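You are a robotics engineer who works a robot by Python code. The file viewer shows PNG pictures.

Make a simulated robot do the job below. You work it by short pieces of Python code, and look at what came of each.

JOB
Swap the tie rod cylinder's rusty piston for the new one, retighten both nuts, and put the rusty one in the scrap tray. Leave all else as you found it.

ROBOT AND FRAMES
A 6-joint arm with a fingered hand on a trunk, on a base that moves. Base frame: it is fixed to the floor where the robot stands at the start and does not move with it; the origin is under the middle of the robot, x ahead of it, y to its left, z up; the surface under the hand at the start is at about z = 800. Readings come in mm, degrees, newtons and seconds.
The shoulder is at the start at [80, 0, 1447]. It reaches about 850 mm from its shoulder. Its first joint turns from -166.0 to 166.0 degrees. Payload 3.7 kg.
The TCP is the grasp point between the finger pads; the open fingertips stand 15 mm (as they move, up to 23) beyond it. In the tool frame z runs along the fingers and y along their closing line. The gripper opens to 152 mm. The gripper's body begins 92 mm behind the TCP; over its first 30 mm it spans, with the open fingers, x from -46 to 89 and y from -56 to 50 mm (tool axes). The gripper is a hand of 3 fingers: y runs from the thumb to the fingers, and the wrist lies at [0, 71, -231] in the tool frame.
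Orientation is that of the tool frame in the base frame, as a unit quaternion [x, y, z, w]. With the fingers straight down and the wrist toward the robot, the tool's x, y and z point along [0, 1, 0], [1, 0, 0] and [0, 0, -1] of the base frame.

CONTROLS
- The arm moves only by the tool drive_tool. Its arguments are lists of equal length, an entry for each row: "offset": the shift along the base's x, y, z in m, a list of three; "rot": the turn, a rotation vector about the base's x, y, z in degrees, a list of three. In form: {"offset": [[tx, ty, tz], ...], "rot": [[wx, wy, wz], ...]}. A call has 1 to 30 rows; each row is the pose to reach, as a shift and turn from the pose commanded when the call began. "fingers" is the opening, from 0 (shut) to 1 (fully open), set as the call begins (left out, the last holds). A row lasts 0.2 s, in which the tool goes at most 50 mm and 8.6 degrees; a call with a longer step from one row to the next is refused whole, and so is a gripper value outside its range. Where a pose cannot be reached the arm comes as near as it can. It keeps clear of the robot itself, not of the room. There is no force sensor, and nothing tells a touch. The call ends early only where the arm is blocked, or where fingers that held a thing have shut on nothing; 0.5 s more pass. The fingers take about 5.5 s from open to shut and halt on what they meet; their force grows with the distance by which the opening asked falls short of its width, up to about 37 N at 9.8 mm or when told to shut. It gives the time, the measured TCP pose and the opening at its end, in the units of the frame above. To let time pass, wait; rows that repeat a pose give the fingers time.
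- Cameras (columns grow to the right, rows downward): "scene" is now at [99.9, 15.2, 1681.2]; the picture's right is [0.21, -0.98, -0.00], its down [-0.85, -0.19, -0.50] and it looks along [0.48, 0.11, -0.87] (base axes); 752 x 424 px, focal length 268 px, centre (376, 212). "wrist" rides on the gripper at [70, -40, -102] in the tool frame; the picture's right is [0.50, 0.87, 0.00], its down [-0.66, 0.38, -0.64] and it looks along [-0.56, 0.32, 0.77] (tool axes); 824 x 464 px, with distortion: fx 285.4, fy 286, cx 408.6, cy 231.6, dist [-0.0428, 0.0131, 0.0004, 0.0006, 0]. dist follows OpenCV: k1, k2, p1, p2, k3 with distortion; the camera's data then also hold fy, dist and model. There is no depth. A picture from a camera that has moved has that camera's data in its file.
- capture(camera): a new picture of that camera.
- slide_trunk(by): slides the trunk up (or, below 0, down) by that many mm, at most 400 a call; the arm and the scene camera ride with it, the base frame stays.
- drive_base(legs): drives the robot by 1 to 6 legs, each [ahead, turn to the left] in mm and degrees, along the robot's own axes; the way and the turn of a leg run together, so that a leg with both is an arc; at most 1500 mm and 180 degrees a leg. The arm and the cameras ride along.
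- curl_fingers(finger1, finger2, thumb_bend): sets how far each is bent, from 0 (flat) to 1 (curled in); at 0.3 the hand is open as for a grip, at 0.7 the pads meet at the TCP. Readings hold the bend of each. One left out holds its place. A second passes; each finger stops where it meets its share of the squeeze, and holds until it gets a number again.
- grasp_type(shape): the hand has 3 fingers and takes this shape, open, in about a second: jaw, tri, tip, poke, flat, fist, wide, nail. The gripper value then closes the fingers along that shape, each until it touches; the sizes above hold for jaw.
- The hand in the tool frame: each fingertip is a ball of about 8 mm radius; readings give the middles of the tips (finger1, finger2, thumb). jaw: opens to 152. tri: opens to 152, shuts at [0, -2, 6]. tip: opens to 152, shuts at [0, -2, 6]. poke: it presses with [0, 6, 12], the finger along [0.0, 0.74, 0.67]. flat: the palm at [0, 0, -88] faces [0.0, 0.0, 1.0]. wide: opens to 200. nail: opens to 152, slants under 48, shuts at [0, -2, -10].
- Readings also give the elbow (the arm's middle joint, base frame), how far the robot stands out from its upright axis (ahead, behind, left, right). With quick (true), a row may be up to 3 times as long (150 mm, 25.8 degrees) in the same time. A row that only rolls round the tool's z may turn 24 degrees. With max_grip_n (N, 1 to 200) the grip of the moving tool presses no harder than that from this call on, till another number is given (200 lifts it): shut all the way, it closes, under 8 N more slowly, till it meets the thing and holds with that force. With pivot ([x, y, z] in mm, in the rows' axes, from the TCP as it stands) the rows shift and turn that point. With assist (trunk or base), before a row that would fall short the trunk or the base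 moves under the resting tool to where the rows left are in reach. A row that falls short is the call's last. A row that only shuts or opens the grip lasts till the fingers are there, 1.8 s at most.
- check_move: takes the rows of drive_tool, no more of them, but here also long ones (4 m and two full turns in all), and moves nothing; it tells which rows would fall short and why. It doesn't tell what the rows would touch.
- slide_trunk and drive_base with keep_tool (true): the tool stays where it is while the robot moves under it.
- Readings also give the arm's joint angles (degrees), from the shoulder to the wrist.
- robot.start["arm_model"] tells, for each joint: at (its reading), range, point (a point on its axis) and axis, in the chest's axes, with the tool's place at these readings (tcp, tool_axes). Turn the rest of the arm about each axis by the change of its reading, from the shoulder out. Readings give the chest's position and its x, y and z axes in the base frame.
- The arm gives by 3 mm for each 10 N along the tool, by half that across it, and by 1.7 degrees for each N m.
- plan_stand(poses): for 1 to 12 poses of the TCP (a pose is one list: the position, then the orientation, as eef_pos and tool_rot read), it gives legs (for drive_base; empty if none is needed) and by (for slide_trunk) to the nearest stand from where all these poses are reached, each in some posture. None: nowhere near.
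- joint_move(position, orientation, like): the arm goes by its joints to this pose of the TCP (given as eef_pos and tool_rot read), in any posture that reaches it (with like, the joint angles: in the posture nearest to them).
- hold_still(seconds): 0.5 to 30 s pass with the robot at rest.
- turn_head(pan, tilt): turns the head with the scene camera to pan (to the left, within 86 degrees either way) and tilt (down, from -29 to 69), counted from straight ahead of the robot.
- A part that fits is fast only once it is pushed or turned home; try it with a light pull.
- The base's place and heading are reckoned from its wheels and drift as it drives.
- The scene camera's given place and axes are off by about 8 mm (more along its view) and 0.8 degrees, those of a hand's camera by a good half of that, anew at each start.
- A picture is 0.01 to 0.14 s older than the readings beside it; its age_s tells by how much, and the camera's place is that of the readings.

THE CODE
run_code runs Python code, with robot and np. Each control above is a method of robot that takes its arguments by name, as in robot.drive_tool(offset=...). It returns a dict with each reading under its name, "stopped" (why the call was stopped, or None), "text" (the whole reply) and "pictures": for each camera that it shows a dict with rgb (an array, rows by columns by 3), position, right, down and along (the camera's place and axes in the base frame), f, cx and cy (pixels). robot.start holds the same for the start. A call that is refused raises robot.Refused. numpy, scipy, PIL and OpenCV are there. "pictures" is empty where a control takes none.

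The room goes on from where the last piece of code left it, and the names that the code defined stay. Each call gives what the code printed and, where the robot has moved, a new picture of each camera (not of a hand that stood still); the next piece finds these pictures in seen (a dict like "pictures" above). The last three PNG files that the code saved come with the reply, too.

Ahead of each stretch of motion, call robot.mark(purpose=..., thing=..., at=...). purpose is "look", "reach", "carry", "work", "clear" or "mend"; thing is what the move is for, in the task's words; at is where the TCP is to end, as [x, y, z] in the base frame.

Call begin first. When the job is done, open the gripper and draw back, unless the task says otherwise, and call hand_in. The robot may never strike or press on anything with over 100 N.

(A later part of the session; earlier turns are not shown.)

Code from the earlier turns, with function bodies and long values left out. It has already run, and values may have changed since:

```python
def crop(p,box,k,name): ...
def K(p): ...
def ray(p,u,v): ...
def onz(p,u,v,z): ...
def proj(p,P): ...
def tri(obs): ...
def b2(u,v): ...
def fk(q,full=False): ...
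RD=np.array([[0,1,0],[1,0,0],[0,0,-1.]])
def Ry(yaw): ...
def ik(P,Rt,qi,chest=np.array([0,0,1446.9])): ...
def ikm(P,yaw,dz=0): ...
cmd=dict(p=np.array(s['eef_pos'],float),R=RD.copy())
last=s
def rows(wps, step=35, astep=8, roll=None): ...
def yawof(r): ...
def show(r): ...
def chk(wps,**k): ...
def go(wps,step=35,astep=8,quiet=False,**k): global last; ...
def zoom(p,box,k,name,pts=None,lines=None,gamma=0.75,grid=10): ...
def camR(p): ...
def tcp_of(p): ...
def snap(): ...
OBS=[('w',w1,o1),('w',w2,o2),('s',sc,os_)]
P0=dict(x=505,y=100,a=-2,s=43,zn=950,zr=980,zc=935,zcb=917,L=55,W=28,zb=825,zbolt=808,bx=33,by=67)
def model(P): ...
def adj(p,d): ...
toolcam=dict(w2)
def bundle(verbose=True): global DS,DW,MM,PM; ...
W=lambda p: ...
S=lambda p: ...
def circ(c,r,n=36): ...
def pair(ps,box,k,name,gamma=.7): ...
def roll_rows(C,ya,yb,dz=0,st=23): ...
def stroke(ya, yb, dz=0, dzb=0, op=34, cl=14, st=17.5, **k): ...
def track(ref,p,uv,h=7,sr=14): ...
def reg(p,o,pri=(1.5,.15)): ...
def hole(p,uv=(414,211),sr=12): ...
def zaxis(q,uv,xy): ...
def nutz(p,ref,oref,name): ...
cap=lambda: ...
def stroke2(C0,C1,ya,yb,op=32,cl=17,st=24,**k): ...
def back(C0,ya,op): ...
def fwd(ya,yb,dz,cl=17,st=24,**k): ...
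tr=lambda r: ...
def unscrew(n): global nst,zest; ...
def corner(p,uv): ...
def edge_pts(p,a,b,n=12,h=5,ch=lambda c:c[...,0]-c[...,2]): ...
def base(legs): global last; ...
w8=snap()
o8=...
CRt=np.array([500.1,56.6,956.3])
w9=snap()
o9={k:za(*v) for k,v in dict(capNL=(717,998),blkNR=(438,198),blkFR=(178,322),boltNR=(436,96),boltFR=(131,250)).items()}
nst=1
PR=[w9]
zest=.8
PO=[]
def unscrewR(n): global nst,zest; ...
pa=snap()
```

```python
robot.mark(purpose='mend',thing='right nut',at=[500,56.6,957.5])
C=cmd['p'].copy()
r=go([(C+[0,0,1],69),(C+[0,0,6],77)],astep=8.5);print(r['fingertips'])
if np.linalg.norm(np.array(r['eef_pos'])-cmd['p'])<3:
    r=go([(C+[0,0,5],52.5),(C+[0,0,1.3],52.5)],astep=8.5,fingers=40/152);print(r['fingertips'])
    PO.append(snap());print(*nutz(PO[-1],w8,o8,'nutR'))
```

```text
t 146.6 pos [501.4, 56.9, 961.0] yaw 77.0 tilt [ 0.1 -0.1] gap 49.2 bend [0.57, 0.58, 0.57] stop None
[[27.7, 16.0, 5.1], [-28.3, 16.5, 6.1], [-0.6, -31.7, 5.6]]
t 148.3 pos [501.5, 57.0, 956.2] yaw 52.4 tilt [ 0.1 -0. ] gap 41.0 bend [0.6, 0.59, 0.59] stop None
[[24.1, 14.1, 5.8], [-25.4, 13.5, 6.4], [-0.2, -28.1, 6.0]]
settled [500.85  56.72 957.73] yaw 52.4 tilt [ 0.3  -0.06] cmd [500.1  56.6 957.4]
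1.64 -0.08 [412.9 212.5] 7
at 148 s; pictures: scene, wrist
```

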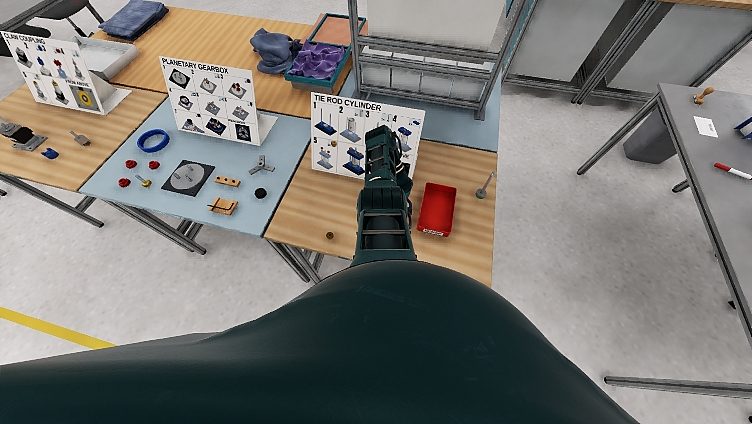

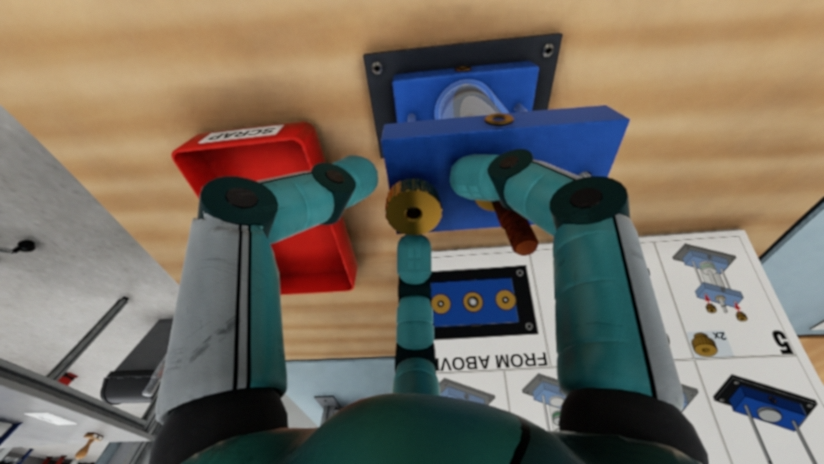

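```python
robot.mark(purpose='work',thing='right nut',at=[500,56.6,960])
def back(C0,ya,op,up=3.5):
    C=cmd['p'].copy();M=cmd['R']@RD.T;yc=np.degrees(np.arctan2(M[1,0],M[0,0]))%360
    sg=np.sign(ya-yc);H=np.array(C0)+[0,0,up]
    return go([(C,cmd['R']),(H,yc+8*sg)]+roll_rows(H,yc+8*sg,ya-8*sg,0,24)+[(C0,ya)],astep=24,fingers=op/152,quiet=True)
zest=1.6
r=fwd(52.5,123.5,1.2,cl=15,max_grip_n=18);nst+=1;PR.append(cap());print(*nutz(PR[-1],w9,o9,'nutR'),r['finger_gap'])
def unscrewR(n):
    global nst,zest
    for i in range(n):
        zest+=.3
        r0=back(CRt+[0,0,zest-.6],52.5,max(42,last['finger_gap']+16))
        if np.linalg.norm(np.array(r0['eef_pos'])-cmd['p'])>3.5: print('off',r0['eef_pos']);break
        PO.append(cap());m0=nutz(PO[-1],w8,o8,'nutR');zest=.5*zest+.5*m0[0]
        r=fwd(52.5,123.5,1.2 if zest<2.6 else 2.7,cl=15);nst+=1
        PR.append(cap());m=nutz(PR[-1],w9,o9,'nutR');print(r['clock'],nst,'open',tr(r0),*m0,'| held',*m,r['finger_gap'],tr(r),round(cmd['p'][2]-r['eef_pos'][2],1))
        if m[0]-zest>1.2 or r['stopped'] or r0['stopped']: break
    pair(PR[-3:],(375,165,455,245),6,'a.png')
unscrewR(8)
```

```text
1.44 0.04 [413.7 212.9] 5 25.3
154.5 7 open [28.9 29.1 28.5] 1.7 -0.17 [415.3 212.9] 7 | held 1.62 0.13 [414.8 213. ] 5 24.7 [19.4 18.6 17.6] 2.6
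158.8 8 open [29.1 27.8 29. ] 1.83 -0.28 [414.5 214.1] 7 | held 1.56 -0.03 [415.3 213.6] 5 22.2 [17.9 17.9 18.2] 3.1
163.4 9 open [29.5 29.  28.6] 1.97 -0.15 [413.2 211.9] 7 | held 1.71 -0.03 [413.8 212.5] 5 24.7 [18.4 17.8 18.7] 2.5
167.8 10 open [29.3 28.5 28.6] 2.2 -0.34 [414.4 213.5] 7 | held 1.82 -0.22 [414.1 212.7] 5 25.5 [18.6 18.  18.1] 2.1
172.2 11 open [30.2 29.5 29.3] 2.54 -0.26 [414.1 212.9] 7 | held 1.61 -0.13 [415.  211.7] 5 22.0 [17.9 17.7 17.4] 1.4
176.7 12 open [28.4 29.4 28.7] 2.5 -0.18 [414.6 212.8] 7 | held 2.48 -0.01 [414.5 211.4] 5 24.5 [18.3 17.5 18. ] 2.6
181.0 13 open [30.  28.9 29.5] 3.21 -0.19 [413.4 214.3] 7 | held 2.54 -0.13 [414.7 212. ] 5 23.0 [17.8 18.  17.4] 2.2
185.8 14 open [29.1 28.2 28.4] 3.07 -0.28 [412.8 214.3] 7 | held 2.41 -0.13 [414.3 213.3] 5 24.5 [18.  18.2 18. ] 3.7
at 186 s; pictures: scene, wrist, a.png
```

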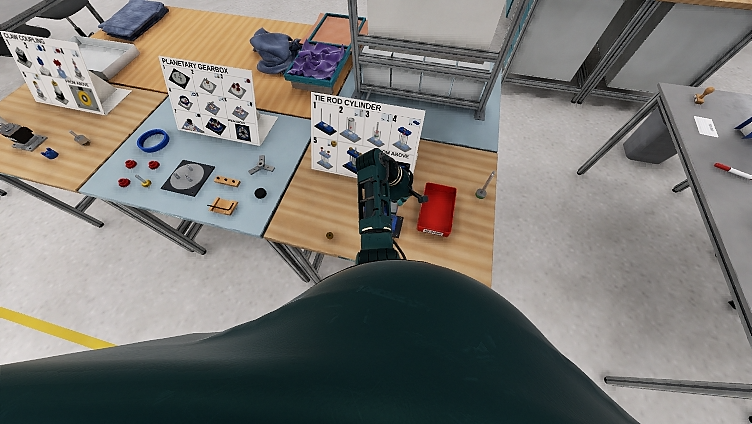

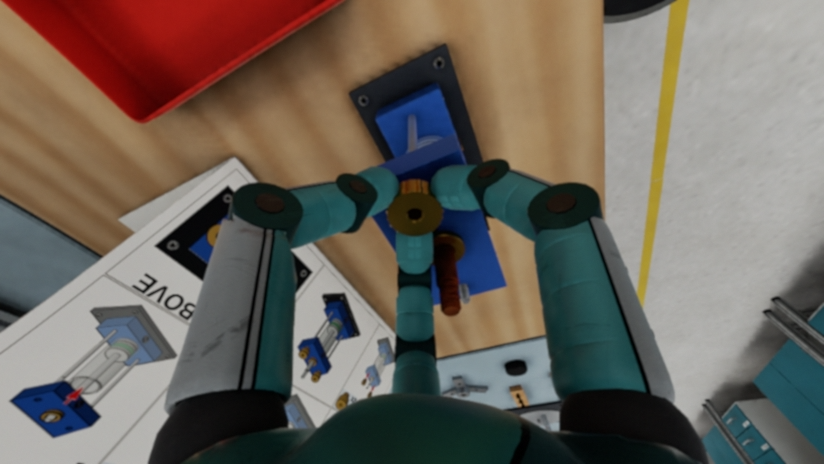

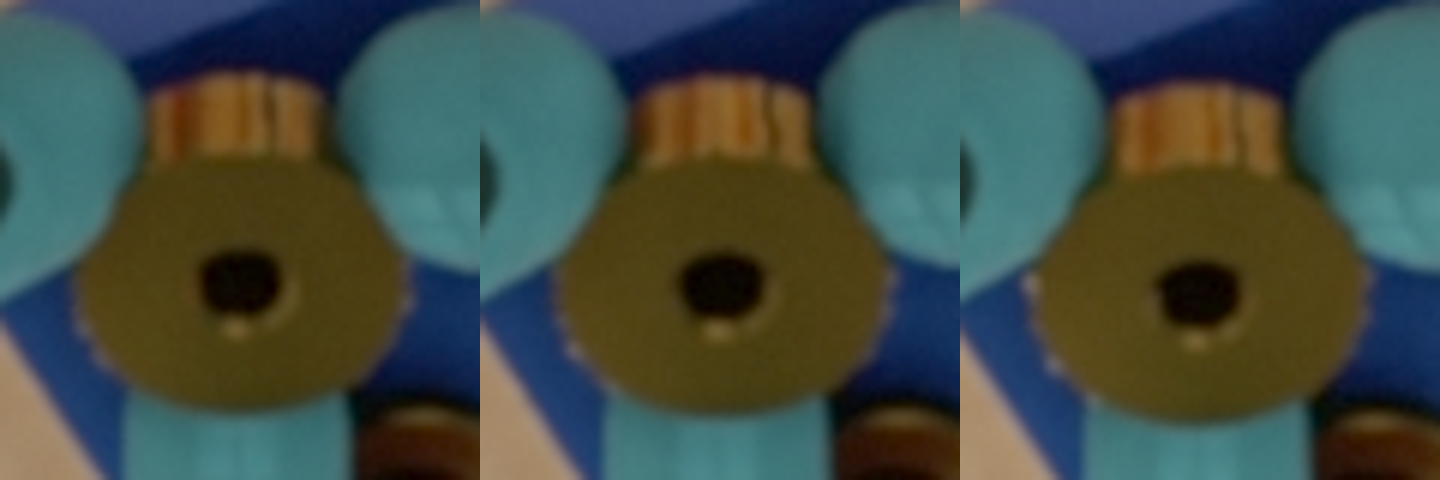

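```python
unscrewR(7)
```

```text
189.9 15 open [28.9 29.6 28.2] 3.23 -0.28 [414.1 212.7] 7 | held 2.84 -0.12 [414.2 212.4] 5 22.1 [18.2 19.2 17.6] 3.2
194.5 16 open [29.4 28.7 29.7] 3.16 -0.1 [414.  211.7] 7 | held 3.39 -0.31 [414.1 212.4] 5 24.9 [18.5 18.5 18.6] 3.5
198.8 17 open [28.7 29.3 28.3] 3.01 -0.39 [413.7 212.6] 7 | held 3.14 -0.32 [414.3 211.6] 5 23.1 [18.  16.9 17.8] 3.2
203.3 18 open [29.6 28.3 28.8] 3.95 -0.31 [413.9 213.9] 7 | held 3.61 -0.01 [414.4 212.8] 5 23.7 [19.4 18.6 17.9] 2.5
207.8 19 open [28.4 29.  28.9] 3.25 -0.29 [414.3 212.6] 7 | held 3.89 -0.07 [414.  211.8] 5 24.0 [19.  17.7 17.7] 2.7
212.4 20 open [29.5 28.2 29.8] 4.09 -0.25 [414.4 214.1] 7 | held 3.62 -0.14 [414.4 213.4] 5 25.6 [18.2 17.2 18.4] 3.3
216.9 21 open [27.4 29.6 28.5] 4.01 -0.26 [413.8 212.9] 7 | held 9.17 -0.31 [414.5 214.2] 5 23.5 [18.  18.1 17.8] -0.3
at 217 s; pictures: scene, wrist, a.png
```

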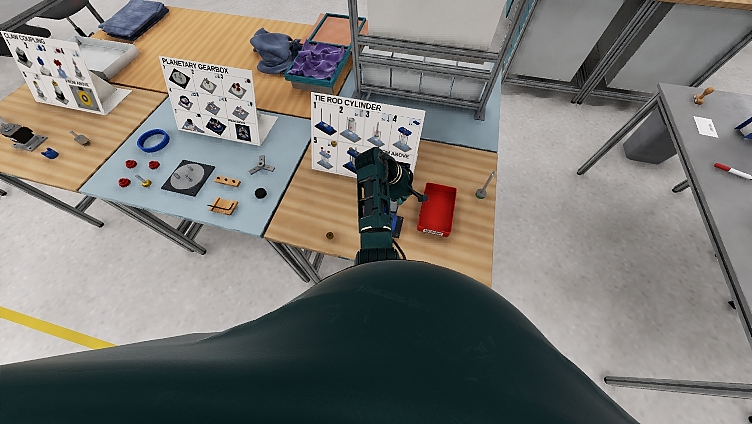

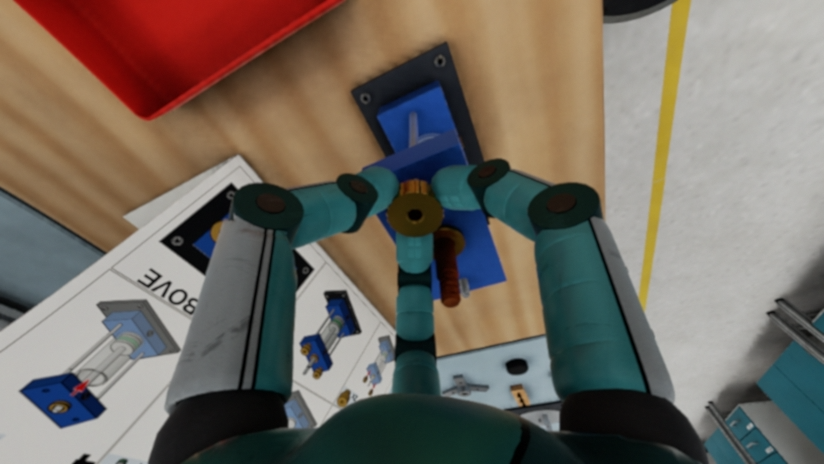

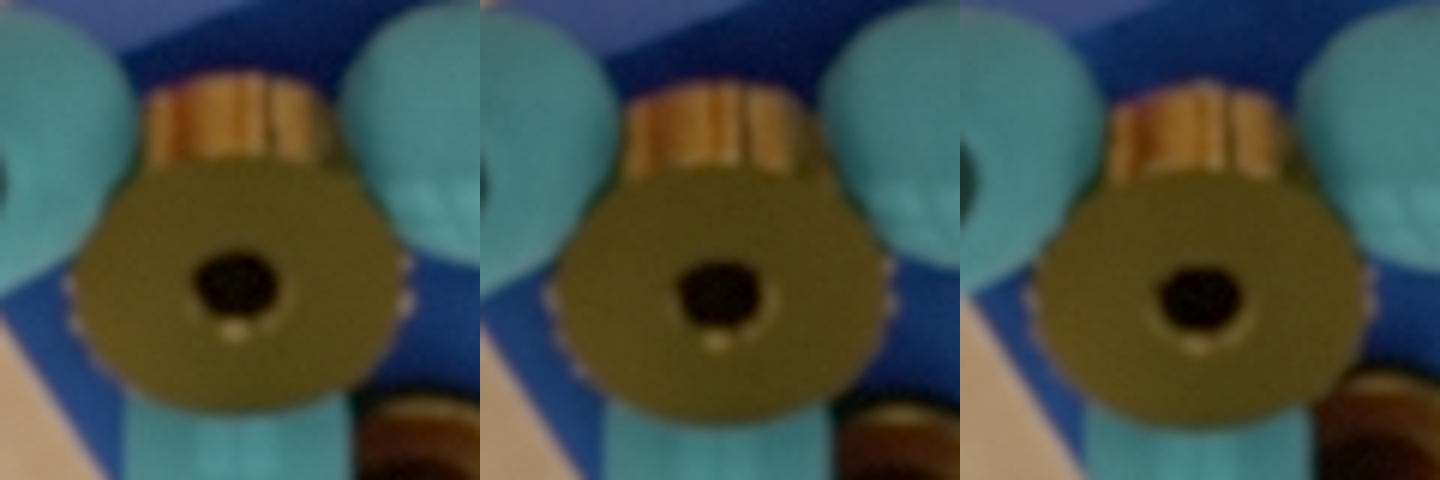

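```python
robot.mark(purpose='carry',thing='right nut',at=[415,-60,815])
C=cmd['p'].copy()
r=go([(C+[0,0,18],123.5,6)]);pb=snap();print(hole(pb))
if abs(r['eef_pos'][2]-cmd['p'][2])<2.5 and abs(hole(pb)[1]-214.2)<2:
    wRup=pb
    r=go([([488,35,984],123),([435,-42,960],121),([417,-58,910],120),([415,-60,832],120,27),([415,-60,820],120),([415,-60,815],120,3)],step=32)
    pc=snap();print(hole(pc))
```

```text
t 217.7 pos [500.6, 57.3, 978.9] yaw 123.5 tilt [ 0.3 -0.2] gap 23.5 bend [0.66, 0.65, 0.64] stop None
settled [500.73  56.86 979.59] yaw 123.4 tilt [ 0.23 -0.19] cmd [500.1   56.6  980.73]
[414.44 214.09]
t 220.8 pos [415.7, -59.0, 814.7] yaw 120.3 tilt [-0.1 -0.1] gap 23.1 bend [0.65, 0.65, 0.64] stop None
settled [414.9  -60.35 815.25] yaw 120.0 tilt [-0.   -0.12] cmd [415. -60. 815.]
[414.93 214.16]
at 221 s; pictures: scene, wrist
```

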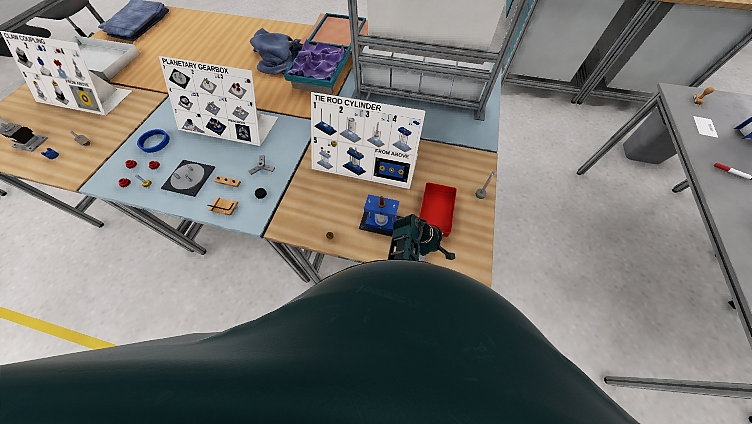

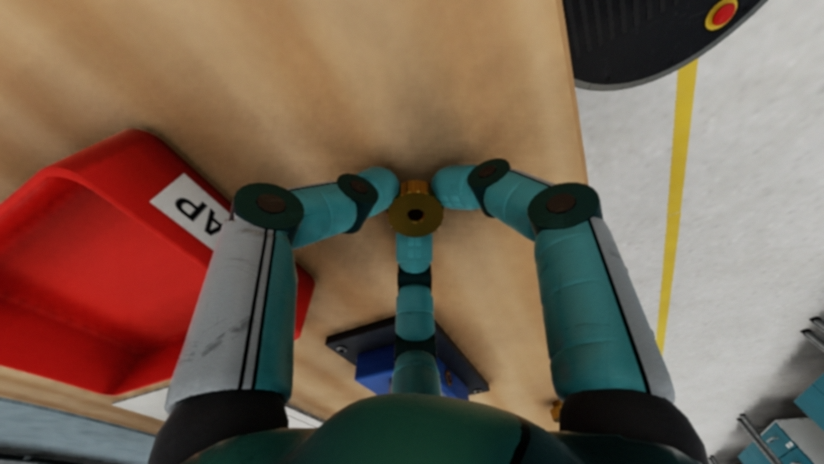

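```python
robot.mark(purpose='clear',thing='right nut',at=[415,-60,860])
C=cmd['p'].copy()
r=go([(C,120),(C+[0,0,2],120)],fingers=40/152);nR_tab=snap();print(hole(nR_tab),tr(r))
a=np.radians(PM['a']);ex=np.array([np.cos(a),np.sin(a),0]);ey=np.array([-np.sin(a),np.cos(a),0])
CEN=np.array([PM['x']+.6,PM['y'],0]);YC=180+PM['a']
G=CEN-11.6*ex+[0,0,938];print(G)
robot.mark(purpose='reach',thing='cylinder cap',at=G.tolist())
wp=[([415,-60,845],120),([420,-58,930],124),([440,-25,1015],145),([478,65,1024],170),(G+[0,0,80],YC),(G+[0,0,32],YC,24)]
chk(wp)
r=go(wp,fingers=104/152,step=38);w10=snap()
za=zoom(W(w10),(280,20,580,300),4,'a.png',pts=list(MM.values()))
```

```text
t 222.5 pos [415.2, -59.2, 816.7] yaw 120.3 tilt [-0.2 -0.2] gap 36.1 bend [0.67, 0.67, 0.61] stop None
settled [415.52 -60.13 816.11] yaw 120.1 tilt [-0.08 -0.12] cmd [415. -60. 817.]
[408.83 212.69] [16.7 17.9 21.2]
[489.95  98.89 938.  ]
15 every row is in reach
fingertips at the last pose, as now bent (base frame): [[482.0, 85.0, 967.0], [482.0, 115.0, 967.0], [512.0, 98.0, 966.0]]
t 225.8 pos [491.5, 98.2, 969.5] yaw 177.9 tilt [-0.1  0.2] gap 101.8 bend [0.43, 0.43, 0.44] stop None
settled [490.23  98.52 968.99] yaw 177.8 tilt [-0.04  0.3 ] cmd [489.95  98.89 970.  ]
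at 226 s; pictures: scene, wrist, a.png
```

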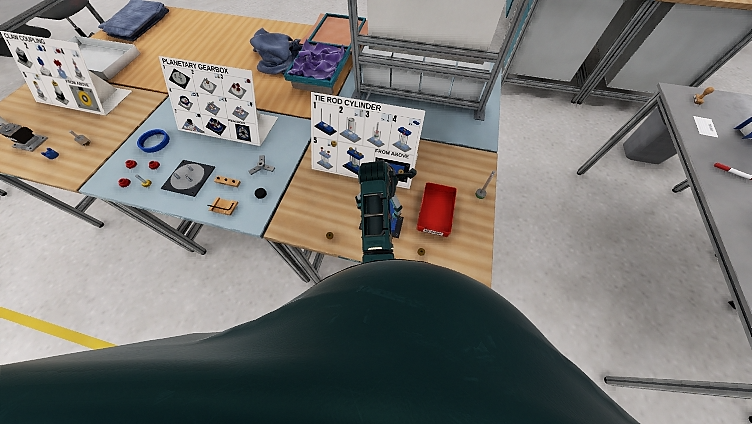

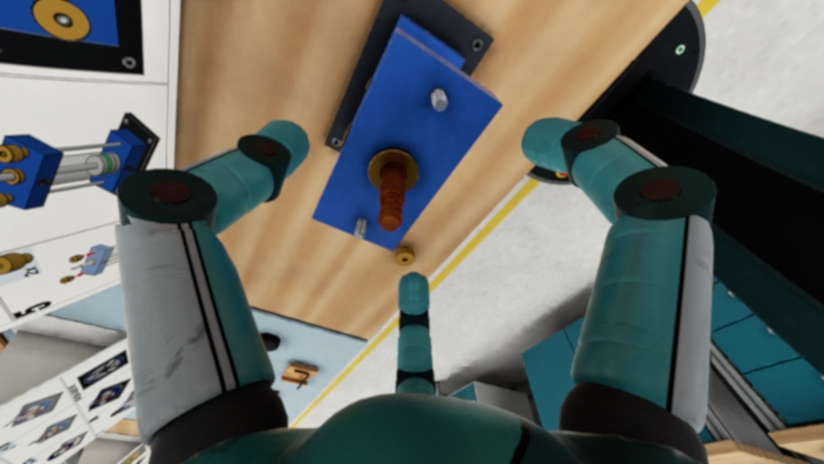

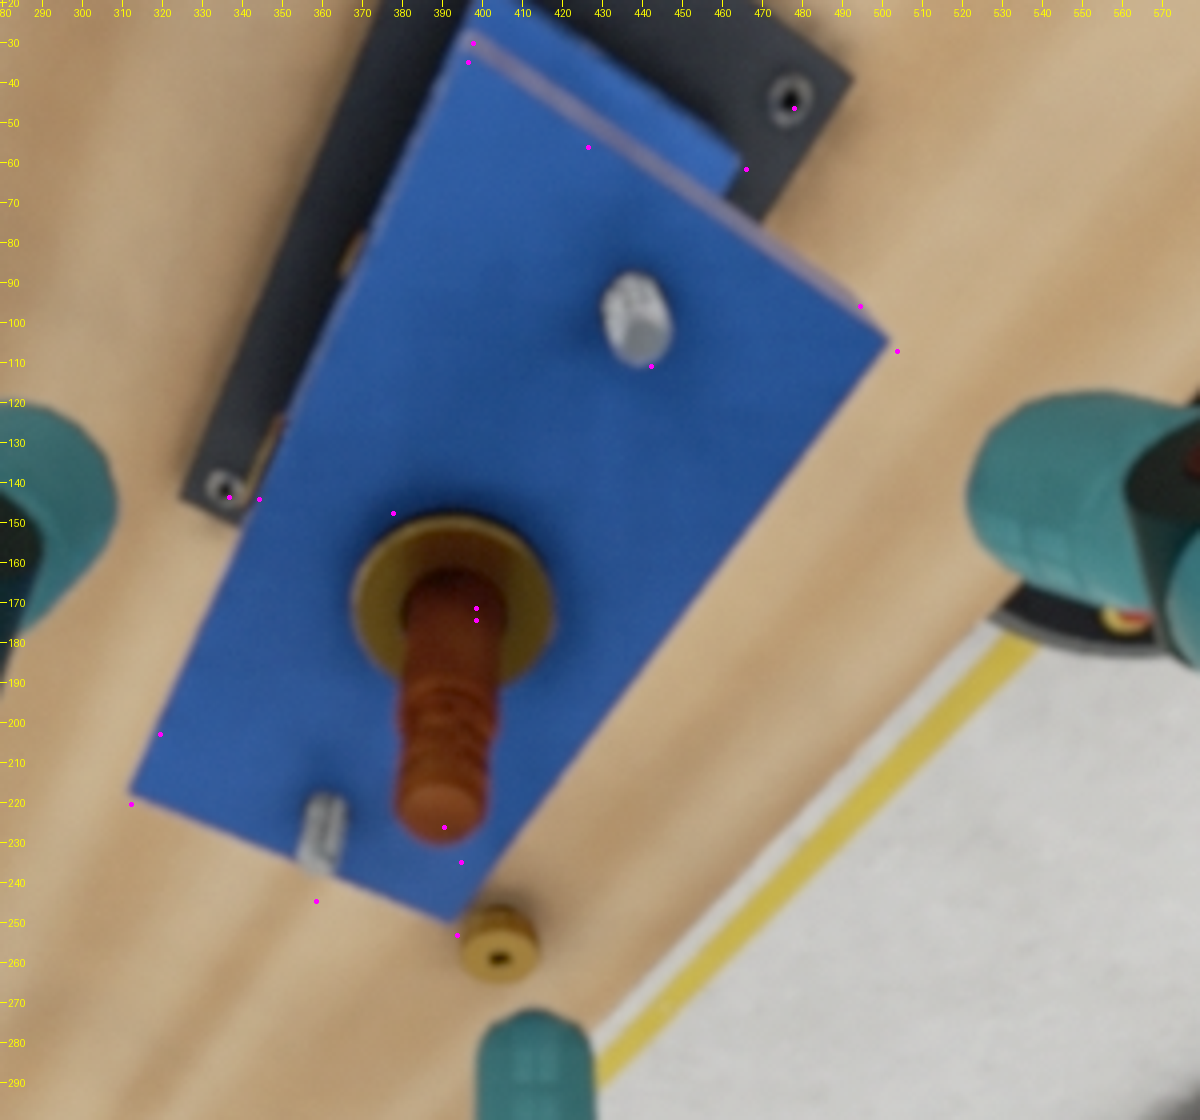

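```python
o10={k:za(*v) for k,v in dict(capFL=(127,793),capNL=(452,925),capNR=(891,342),capFR=(462,48),boltNR=(791,100),boltFL=(224,489),blkNR=(742,160),topR=(641,339)).items()}
P0['zt']=954;OBS.append(('w',w10,o10));bundle()
def true_tool(q):
    # q: registered camera -> tool pose in model frame
    tc=W(toolcam);Rt=camR(q)@camR(tc).T
    return q['position']-Rt@tc['position'],Rt
def tinfo(q):
    t,Rt=true_tool(q);M=Rt@RD.T
    print('true tcp',t,'yaw %.2f'%(np.degrees(np.arctan2(M[1,0],M[0,0]))%360),'tilt',np.degrees(Rt[:2,2]),'minus cmd',t-cmd['p']);return t
t=tinfo(reg(w10,o10))
zoom(seen['scene'],(400,235,445,268),14,'b.png',pts=None);print(proj(S(seen['scene']),[415,-60,812]))
```

```text
0 w rms 0.31 worst nutL 0.9 [-0.33 -0.08  0.17  0.   -0.1   0.04]
1 w rms 0.42 worst blkNR 1.0 [ 0.41  0.16  0.14 -0.04  0.09  0.05]
2 s rms 0.18 worst capFR 0.3 [-0.    0.01  0.01 -0.01 -0.01  0.01]
3 w rms 0.42 worst capFR 0.9 [-0.27  0.11 -0.39  0.08 -0.02  0.02]
4 w rms 0.36 worst rod 0.9 [ 0.26 -0.54  0.24 -0.02  0.04 -0.  ]
5 w rms 0.41 worst nutR 0.9 [-0.26 -0.27 -0.42  0.12 -0.03 -0.06]
6 w rms 0.26 worst capFL 1.1 [ 0.18 -0.14  0.1   0.05 -0.02  0.  ]
7 w rms 0.22 worst capFL 0.4 [ 0.22  0.53 -0.11 -0.17  0.1  -0.03]
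tips [ 0.11  1.13  0.73 -0.52 -0.91 -1.36  0.45  2.63 -2.06  1.62 -0.21 -1.82]
x 501.2(0.3), y 98.6(0.3), a -2.1(0.2), s 41.8(0.2), zn 958.3(0.8), zr 986.3(0.8), zc 940.8(0.8), zcb 922.6(1.0), L 53.5(0.2), W 27.7(0.1), zb 830.2(1.2), zbolt 811.0(1.3), bx 34.2(0.2), by 66.0(0.3), zt 953.2(1.2)
DW [-2.15  5.21 -0.92 -0.15 -0.04  0.21] [0.36 0.44 0.78 0.1  0.14 0.16] DS [-0.02  5.25  3.94 -0.58 -0.26  0.24]
[499.69  56.88 958.27] [502.78 140.36 958.27]
true tcp [489.53  98.84 969.92] yaw 177.92 tilt [-0.15  0.41] minus cmd [-0.42 -0.05 -0.08]
[[420.09 251.47]]
at 226 s; pictures: b.png
```

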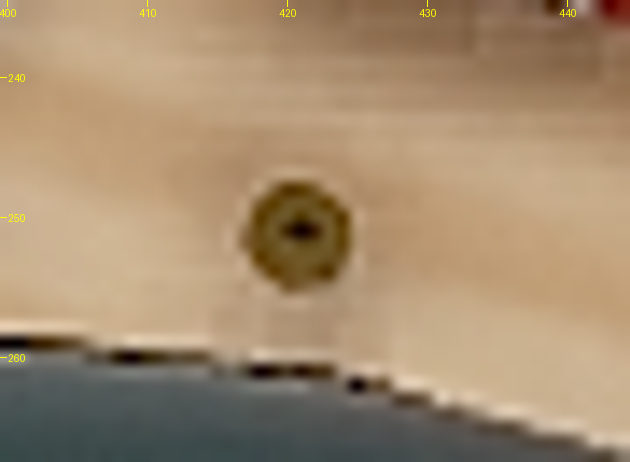

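```python
G=np.array([490.0,98.9,938.5])
r=go([(G,YC)],step=11,fingers=94/152)
r=go([(G,YC)],fingers=60/152,max_grip_n=25);print(r['fingertips'])
w11=snap()
za=zoom(W(w11),(280,20,580,320),4,'a.png',pts=list(MM.values()))
```

```text
t 226.9 pos [490.8, 98.8, 937.0] yaw 177.9 tilt [-0.1  0.2] gap 93.3 bend [0.45, 0.46, 0.45] stop None
t 228.2 pos [486.1, 99.5, 937.9] yaw 177.7 tilt [-0.3  0.2] gap 69.8 bend [0.58, 0.58, 0.49] stop None
[[29.2, 17.6, 3.6], [-28.5, 16.6, 3.6], [0.1, -48.8, 6.3]]
settled [485.37  98.39 937.17] yaw 177.7 tilt [-0.21  0.18] cmd [490.   98.9 938.5]
at 228 s; pictures: scene, wrist, a.png
```

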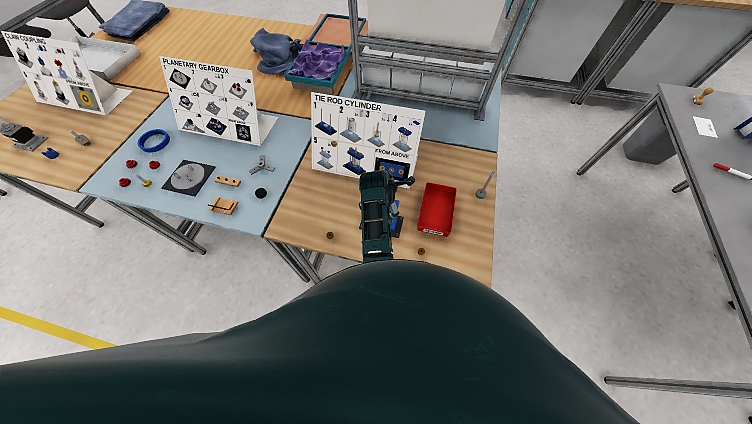

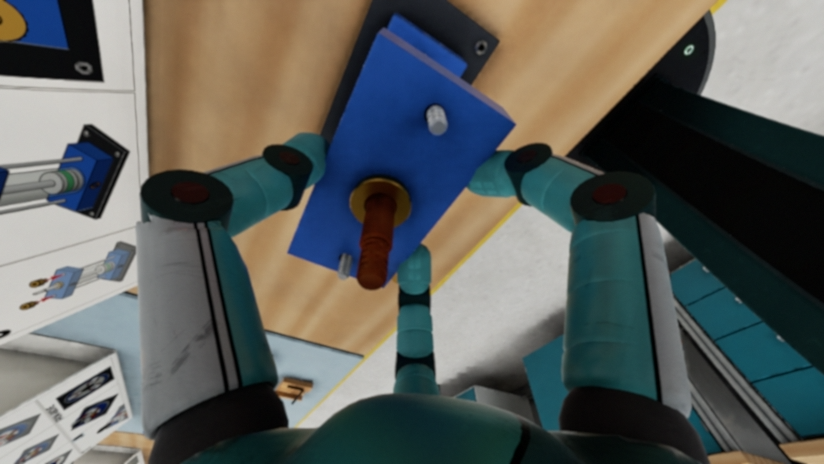

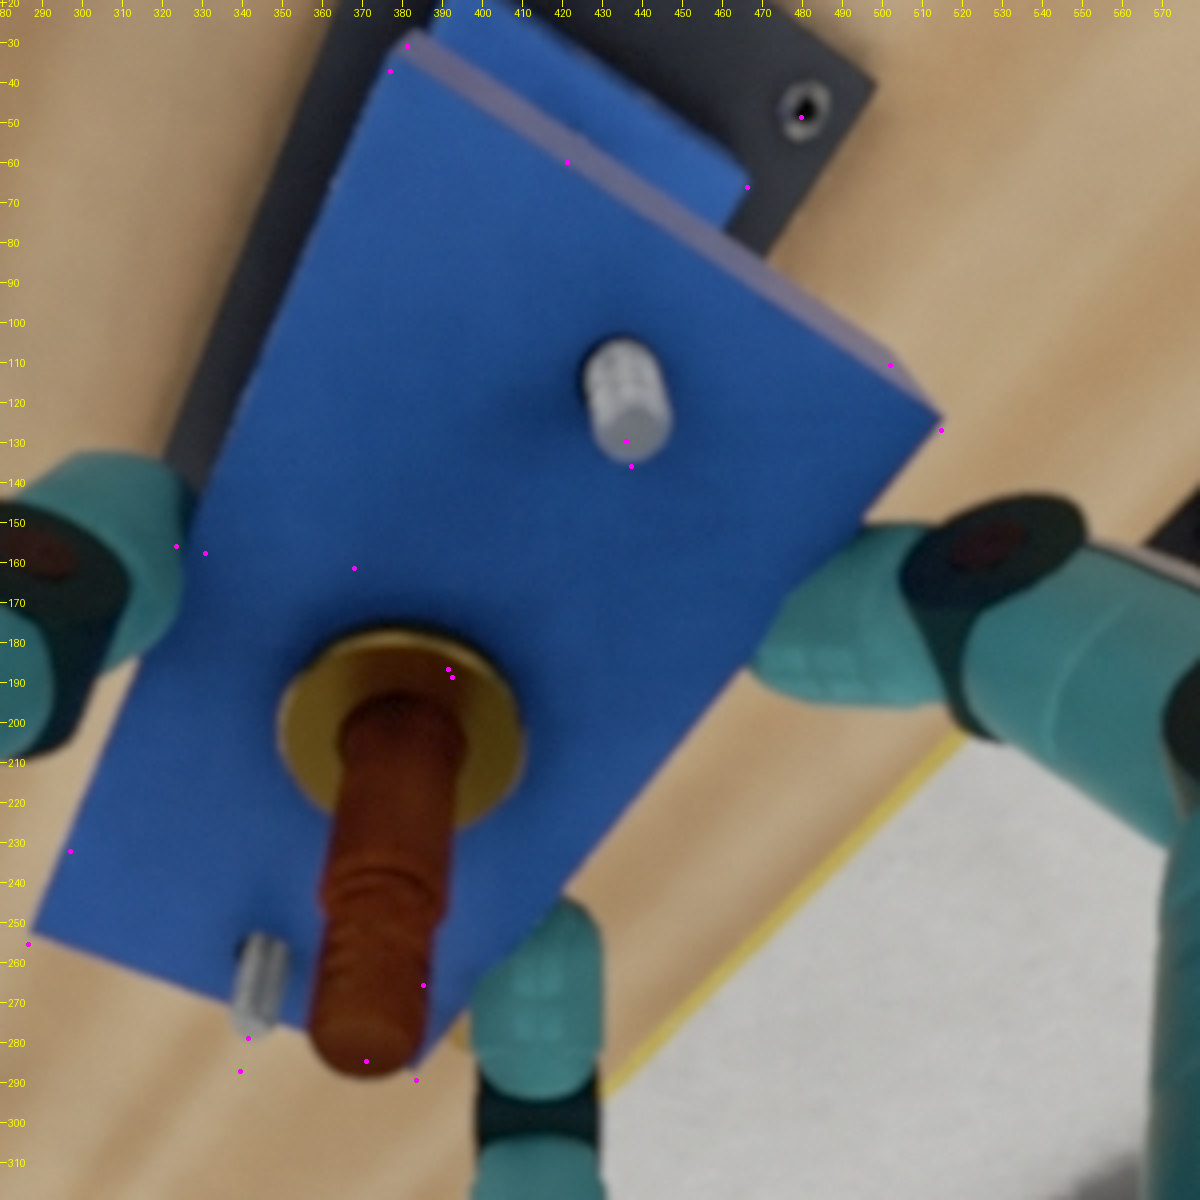

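```python
o11={k:za(*v) for k,v in dict(capFL=(29,931),capNL=(417,1069),capNR=(945,417),capFR=(393,55),boltNR=(805,109),blkNR=(750,179),topR=(632,433)).items()}
tinfo(reg(w11,o11))
robot.mark(purpose='carry',thing='cylinder cap',at=[410,-200,816])
r=go([(G+[-5.5,0,.5],YC)]);print(r['fingertips']);w12=snap()
def trk(ref,p,oref,h=6,thr=.8):
    o={}
    for k,uv in oref.items():
        t,c=track(ref,p,uv,h=h)
        if c>thr:o[k]=t
    return o
o12=trk(w11,w12,o11);print({k:(o12[k]-o11[k]).round(1) for k in o12});tinfo(reg(w12,o12))
```

```text
true tcp [485.09  99.32 938.03] yaw 177.80 tilt [-0.2   0.35] minus cmd [-4.91  0.42 -0.47]
t 228.9 pos [484.9, 99.1, 937.6] yaw 177.7 tilt [0.1 0.2] gap 69.2 bend [0.57, 0.58, 0.49] stop None
[[29.2, 17.6, 3.6], [-28.5, 16.6, 3.6], [0.1, -48.8, 6.3]]
settled [484.66  99.71 937.48] yaw 177.8 tilt [0.03 0.23] cmd [484.5  98.9 939. ]
{'capFL': array([ 0.2, -0.6]), 'capNL': array([ 0.2, -0.8]), 'capNR': array([-0.5, -0.4]), 'capFR': array([-0.5,  0.3]), 'boltNR': array([-0.3, -0.1]), 'blkNR': array([-0.4, -0.1]), 'topR': array([-2. , -0.7])}
true tcp [484.94  99.12 938.64] yaw 177.74 tilt [-0.08  0.41] minus cmd [ 0.44  0.22 -0.36]
at 229 s; pictures: scene, wrist
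```

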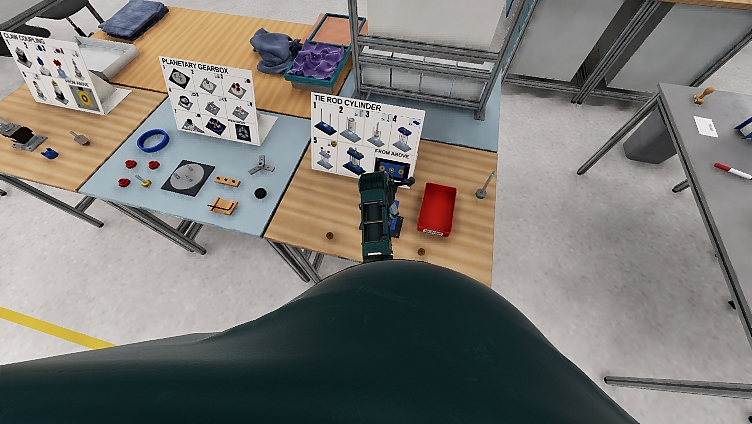

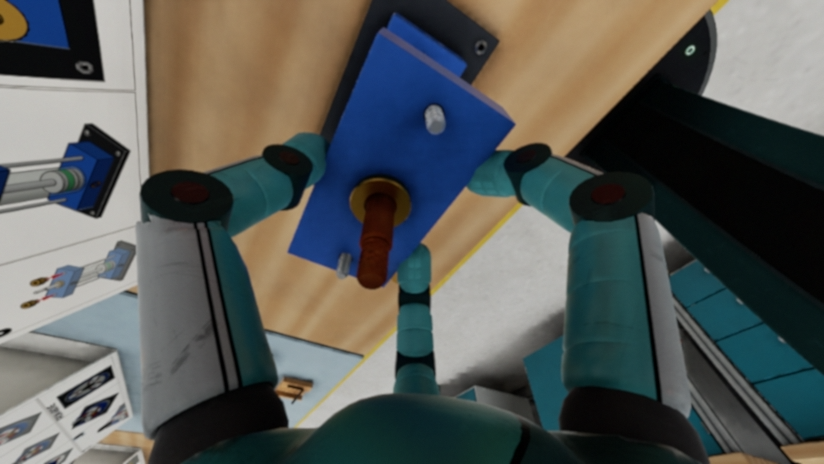

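```python
G2=cmd['p'].copy()
r=go([(G2+[0,0,9],YC,3),(G2+[0,0,36],YC,7)]);print(r['fingertips']);w13=snap()
o=trk(w12,w13,{k:v for k,v in o12.items() if k.startswith('cap')});print({k:(o[k]-o12[k]).round(1) for k in o})
```

```text
t 230.8 pos [484.0, 99.5, 972.9] yaw 177.7 tilt [-0.1  0.2] gap 69.4 bend [0.57, 0.58, 0.49] stop None
[[29.2, 17.6, 3.6], [-28.5, 16.6, 3.6], [0.1, -48.8, 6.3]]
settled [484.21  99.28 974.33] yaw 177.8 tilt [-0.21  0.22] cmd [484.5  98.9 975. ]
{'capFL': array([-0., -0.]), 'capNL': array([-10.2,   8.6]), 'capNR': array([0.1, 0.1]), 'capFR': array([0.4, 0.5])}
at 231 s; pictures: scene, wrist
```

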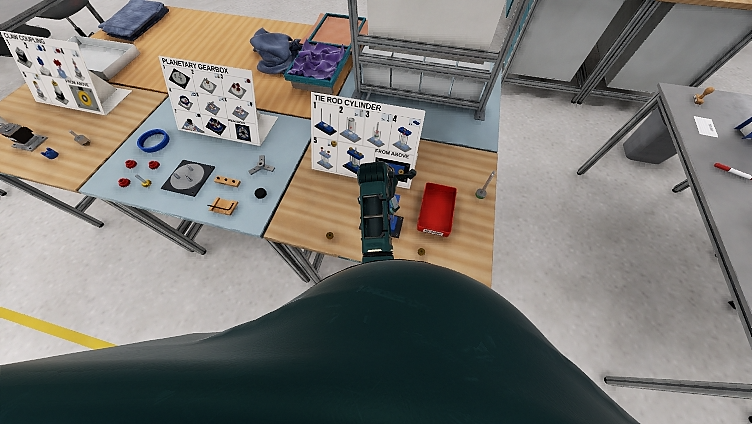

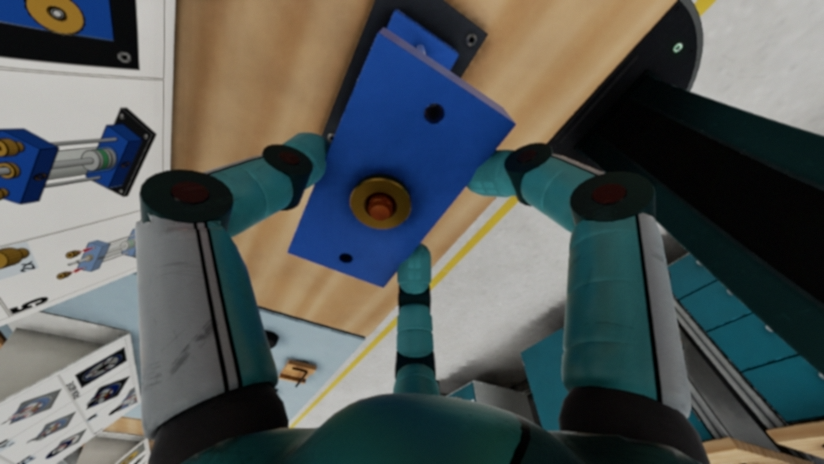

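```python
r=go([(G2+[0,0,82],YC,11.5)]);w14=snap()
zoom(seen['scene'],(350,160,430,245),10,'a.png')
wp=[([470,40,1022],166),([425,-120,990],140),([412,-195,930],128),([410,-200,835],126),([410,-200,816],126)]
chk(wp)
```

```text
t 232.1 pos [484.7, 98.9, 1020.1] yaw 177.7 tilt [-0.1  0.2] gap 69.4 bend [0.57, 0.57, 0.49] stop None
settled [ 483.92   98.23 1021.04] yaw 177.8 tilt [-0.11  0.3 ] cmd [ 484.5   98.9 1021. ]
14 every row is in reach
fingertips at the last pose, as now bent (base frame): [[377.0, -203.0, 811.0], [424.0, -169.0, 811.0], [439.0, -239.0, 809.0]]
at 232 s; pictures: scene, wrist, a.png
```

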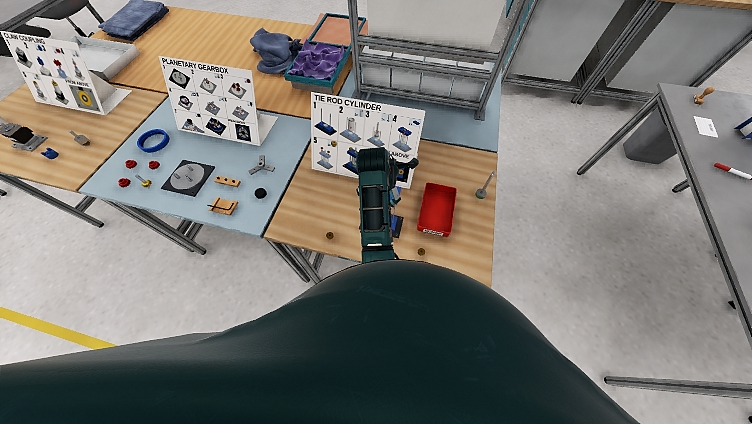

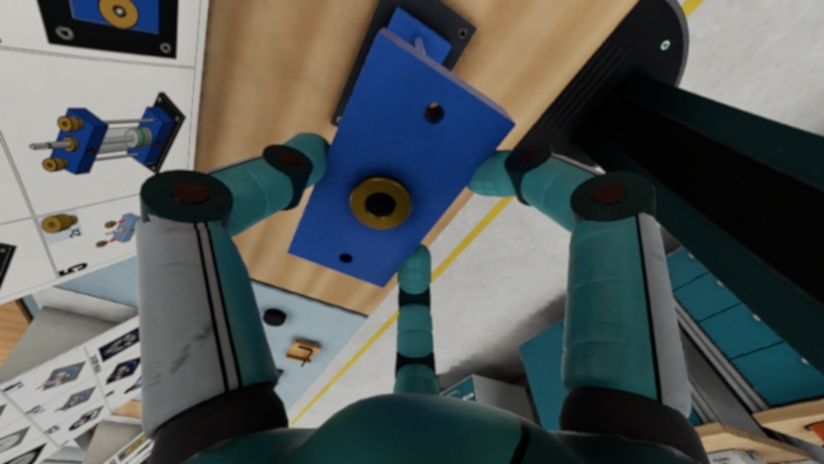

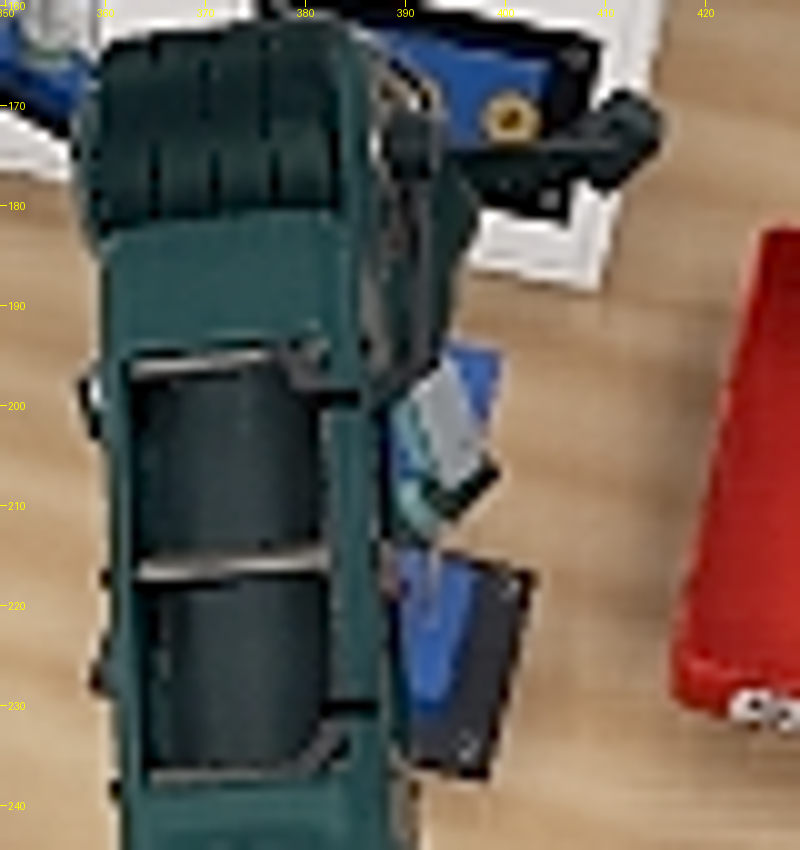

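```python
c0=np.array([PM['x'],PM['y'],0])
za=zoom(W(w14),(380,0,490,130),9,'a.png',pts=[MM['rod'],MM['tieR'],MM['blkFR']],lines=[circ(c0+[0,0,830],22)])
```

```text
at 232 s; pictures: a.png
```

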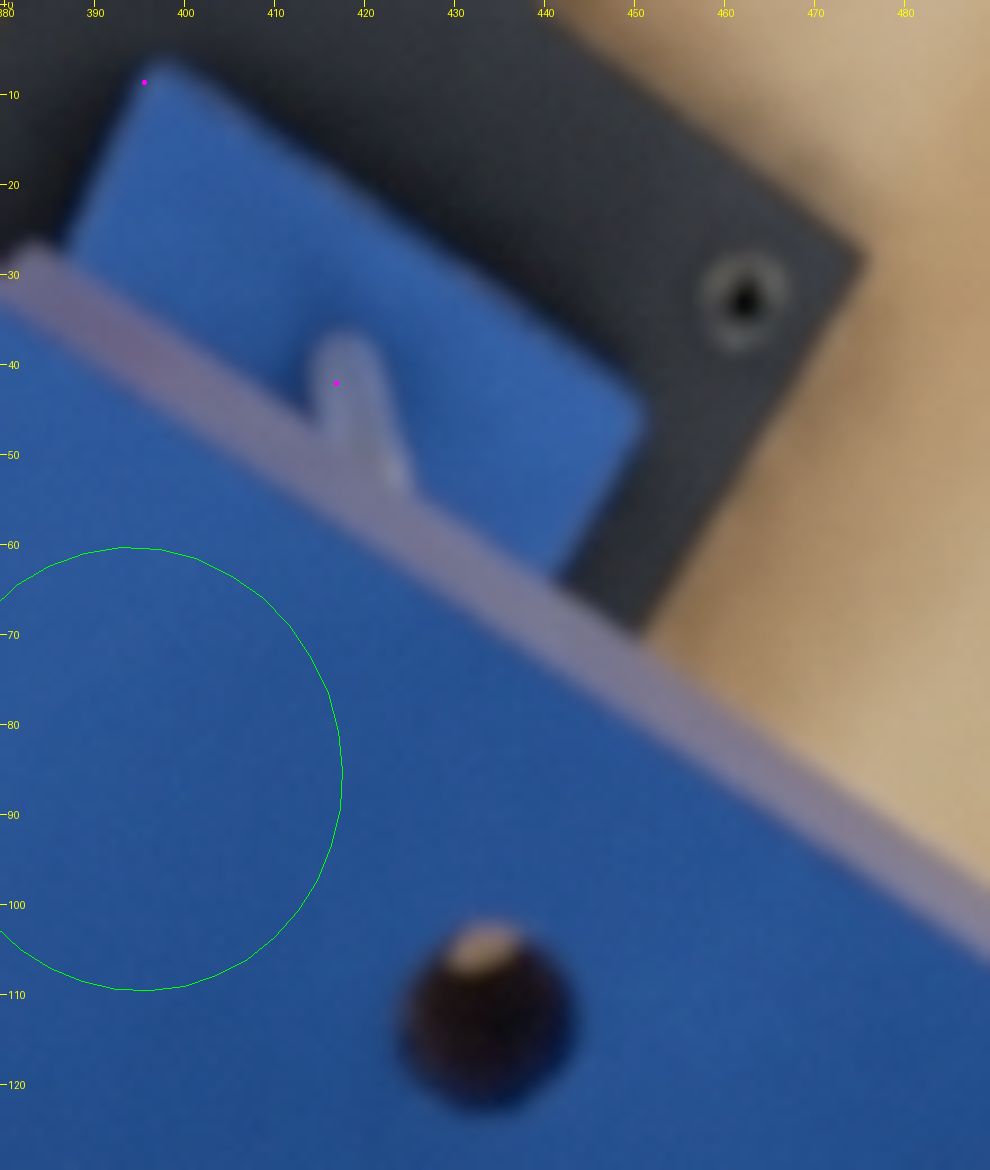

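```python
sc2=seen['scene']
zoom(S(sc2),(372,200,408,240),26,'a.png',lines=[circ(c0+[0,0,830],22),circ(c0+[0,0,922],22)])
zoom(S(sc2),(372,200,408,240),26,'b.png')
```

```text
at 232 s; pictures: a.png, b.png
```

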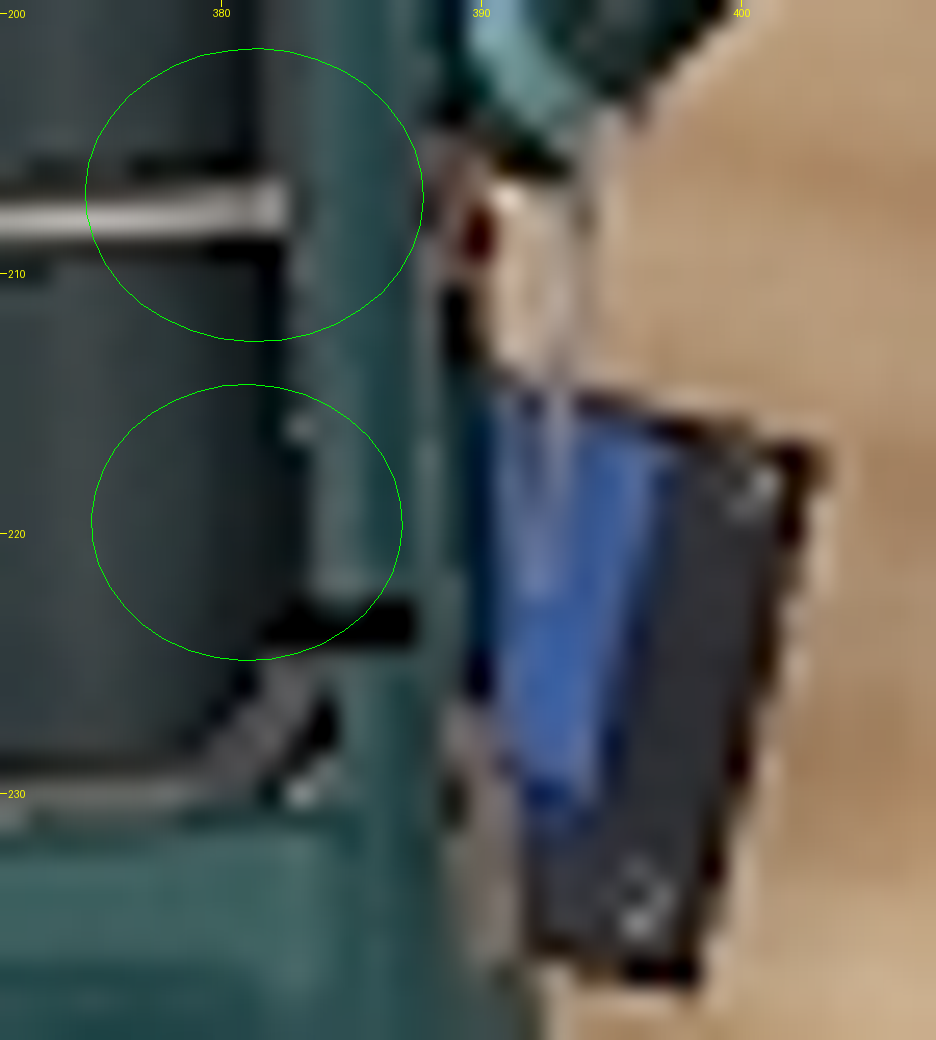

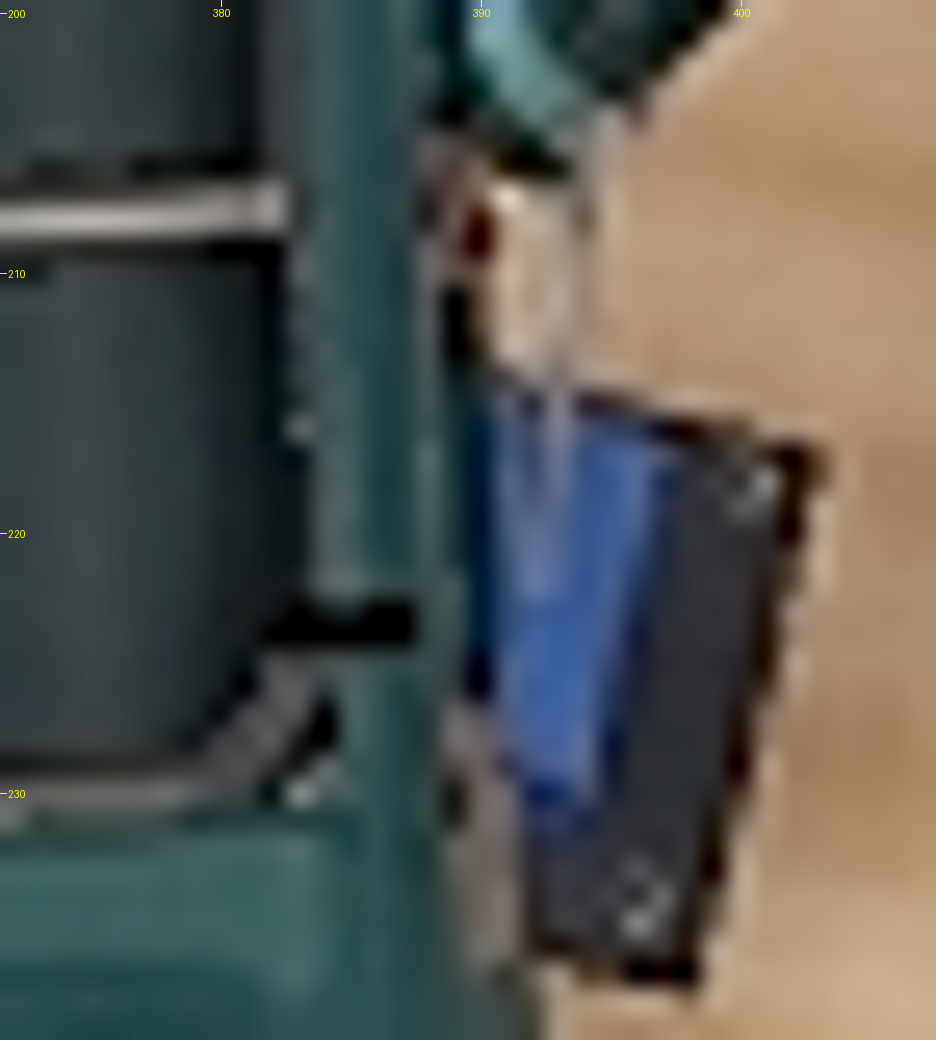

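```python
r=go([([481,85,1022],175,14),([470,40,1022],166),([425,-120,990],140),([412,-195,930],128),([410,-200,840],126,30)],step=36);w15=snap()
zoom(S(seen['scene']),(355,185,410,240),16,'a.png')
```

```text
t 235.9 pos [408.6, -200.0, 840.6] yaw 126.3 tilt [-0.1 -0. ] gap 68.5 bend [0.59, 0.59, 0.48] stop None
settled [ 409.44 -199.71  840.11] yaw 126.2 tilt [-0.06  0.12] cmd [ 410. -200.  840.]
at 236 s; pictures: scene, wrist, a.png
```

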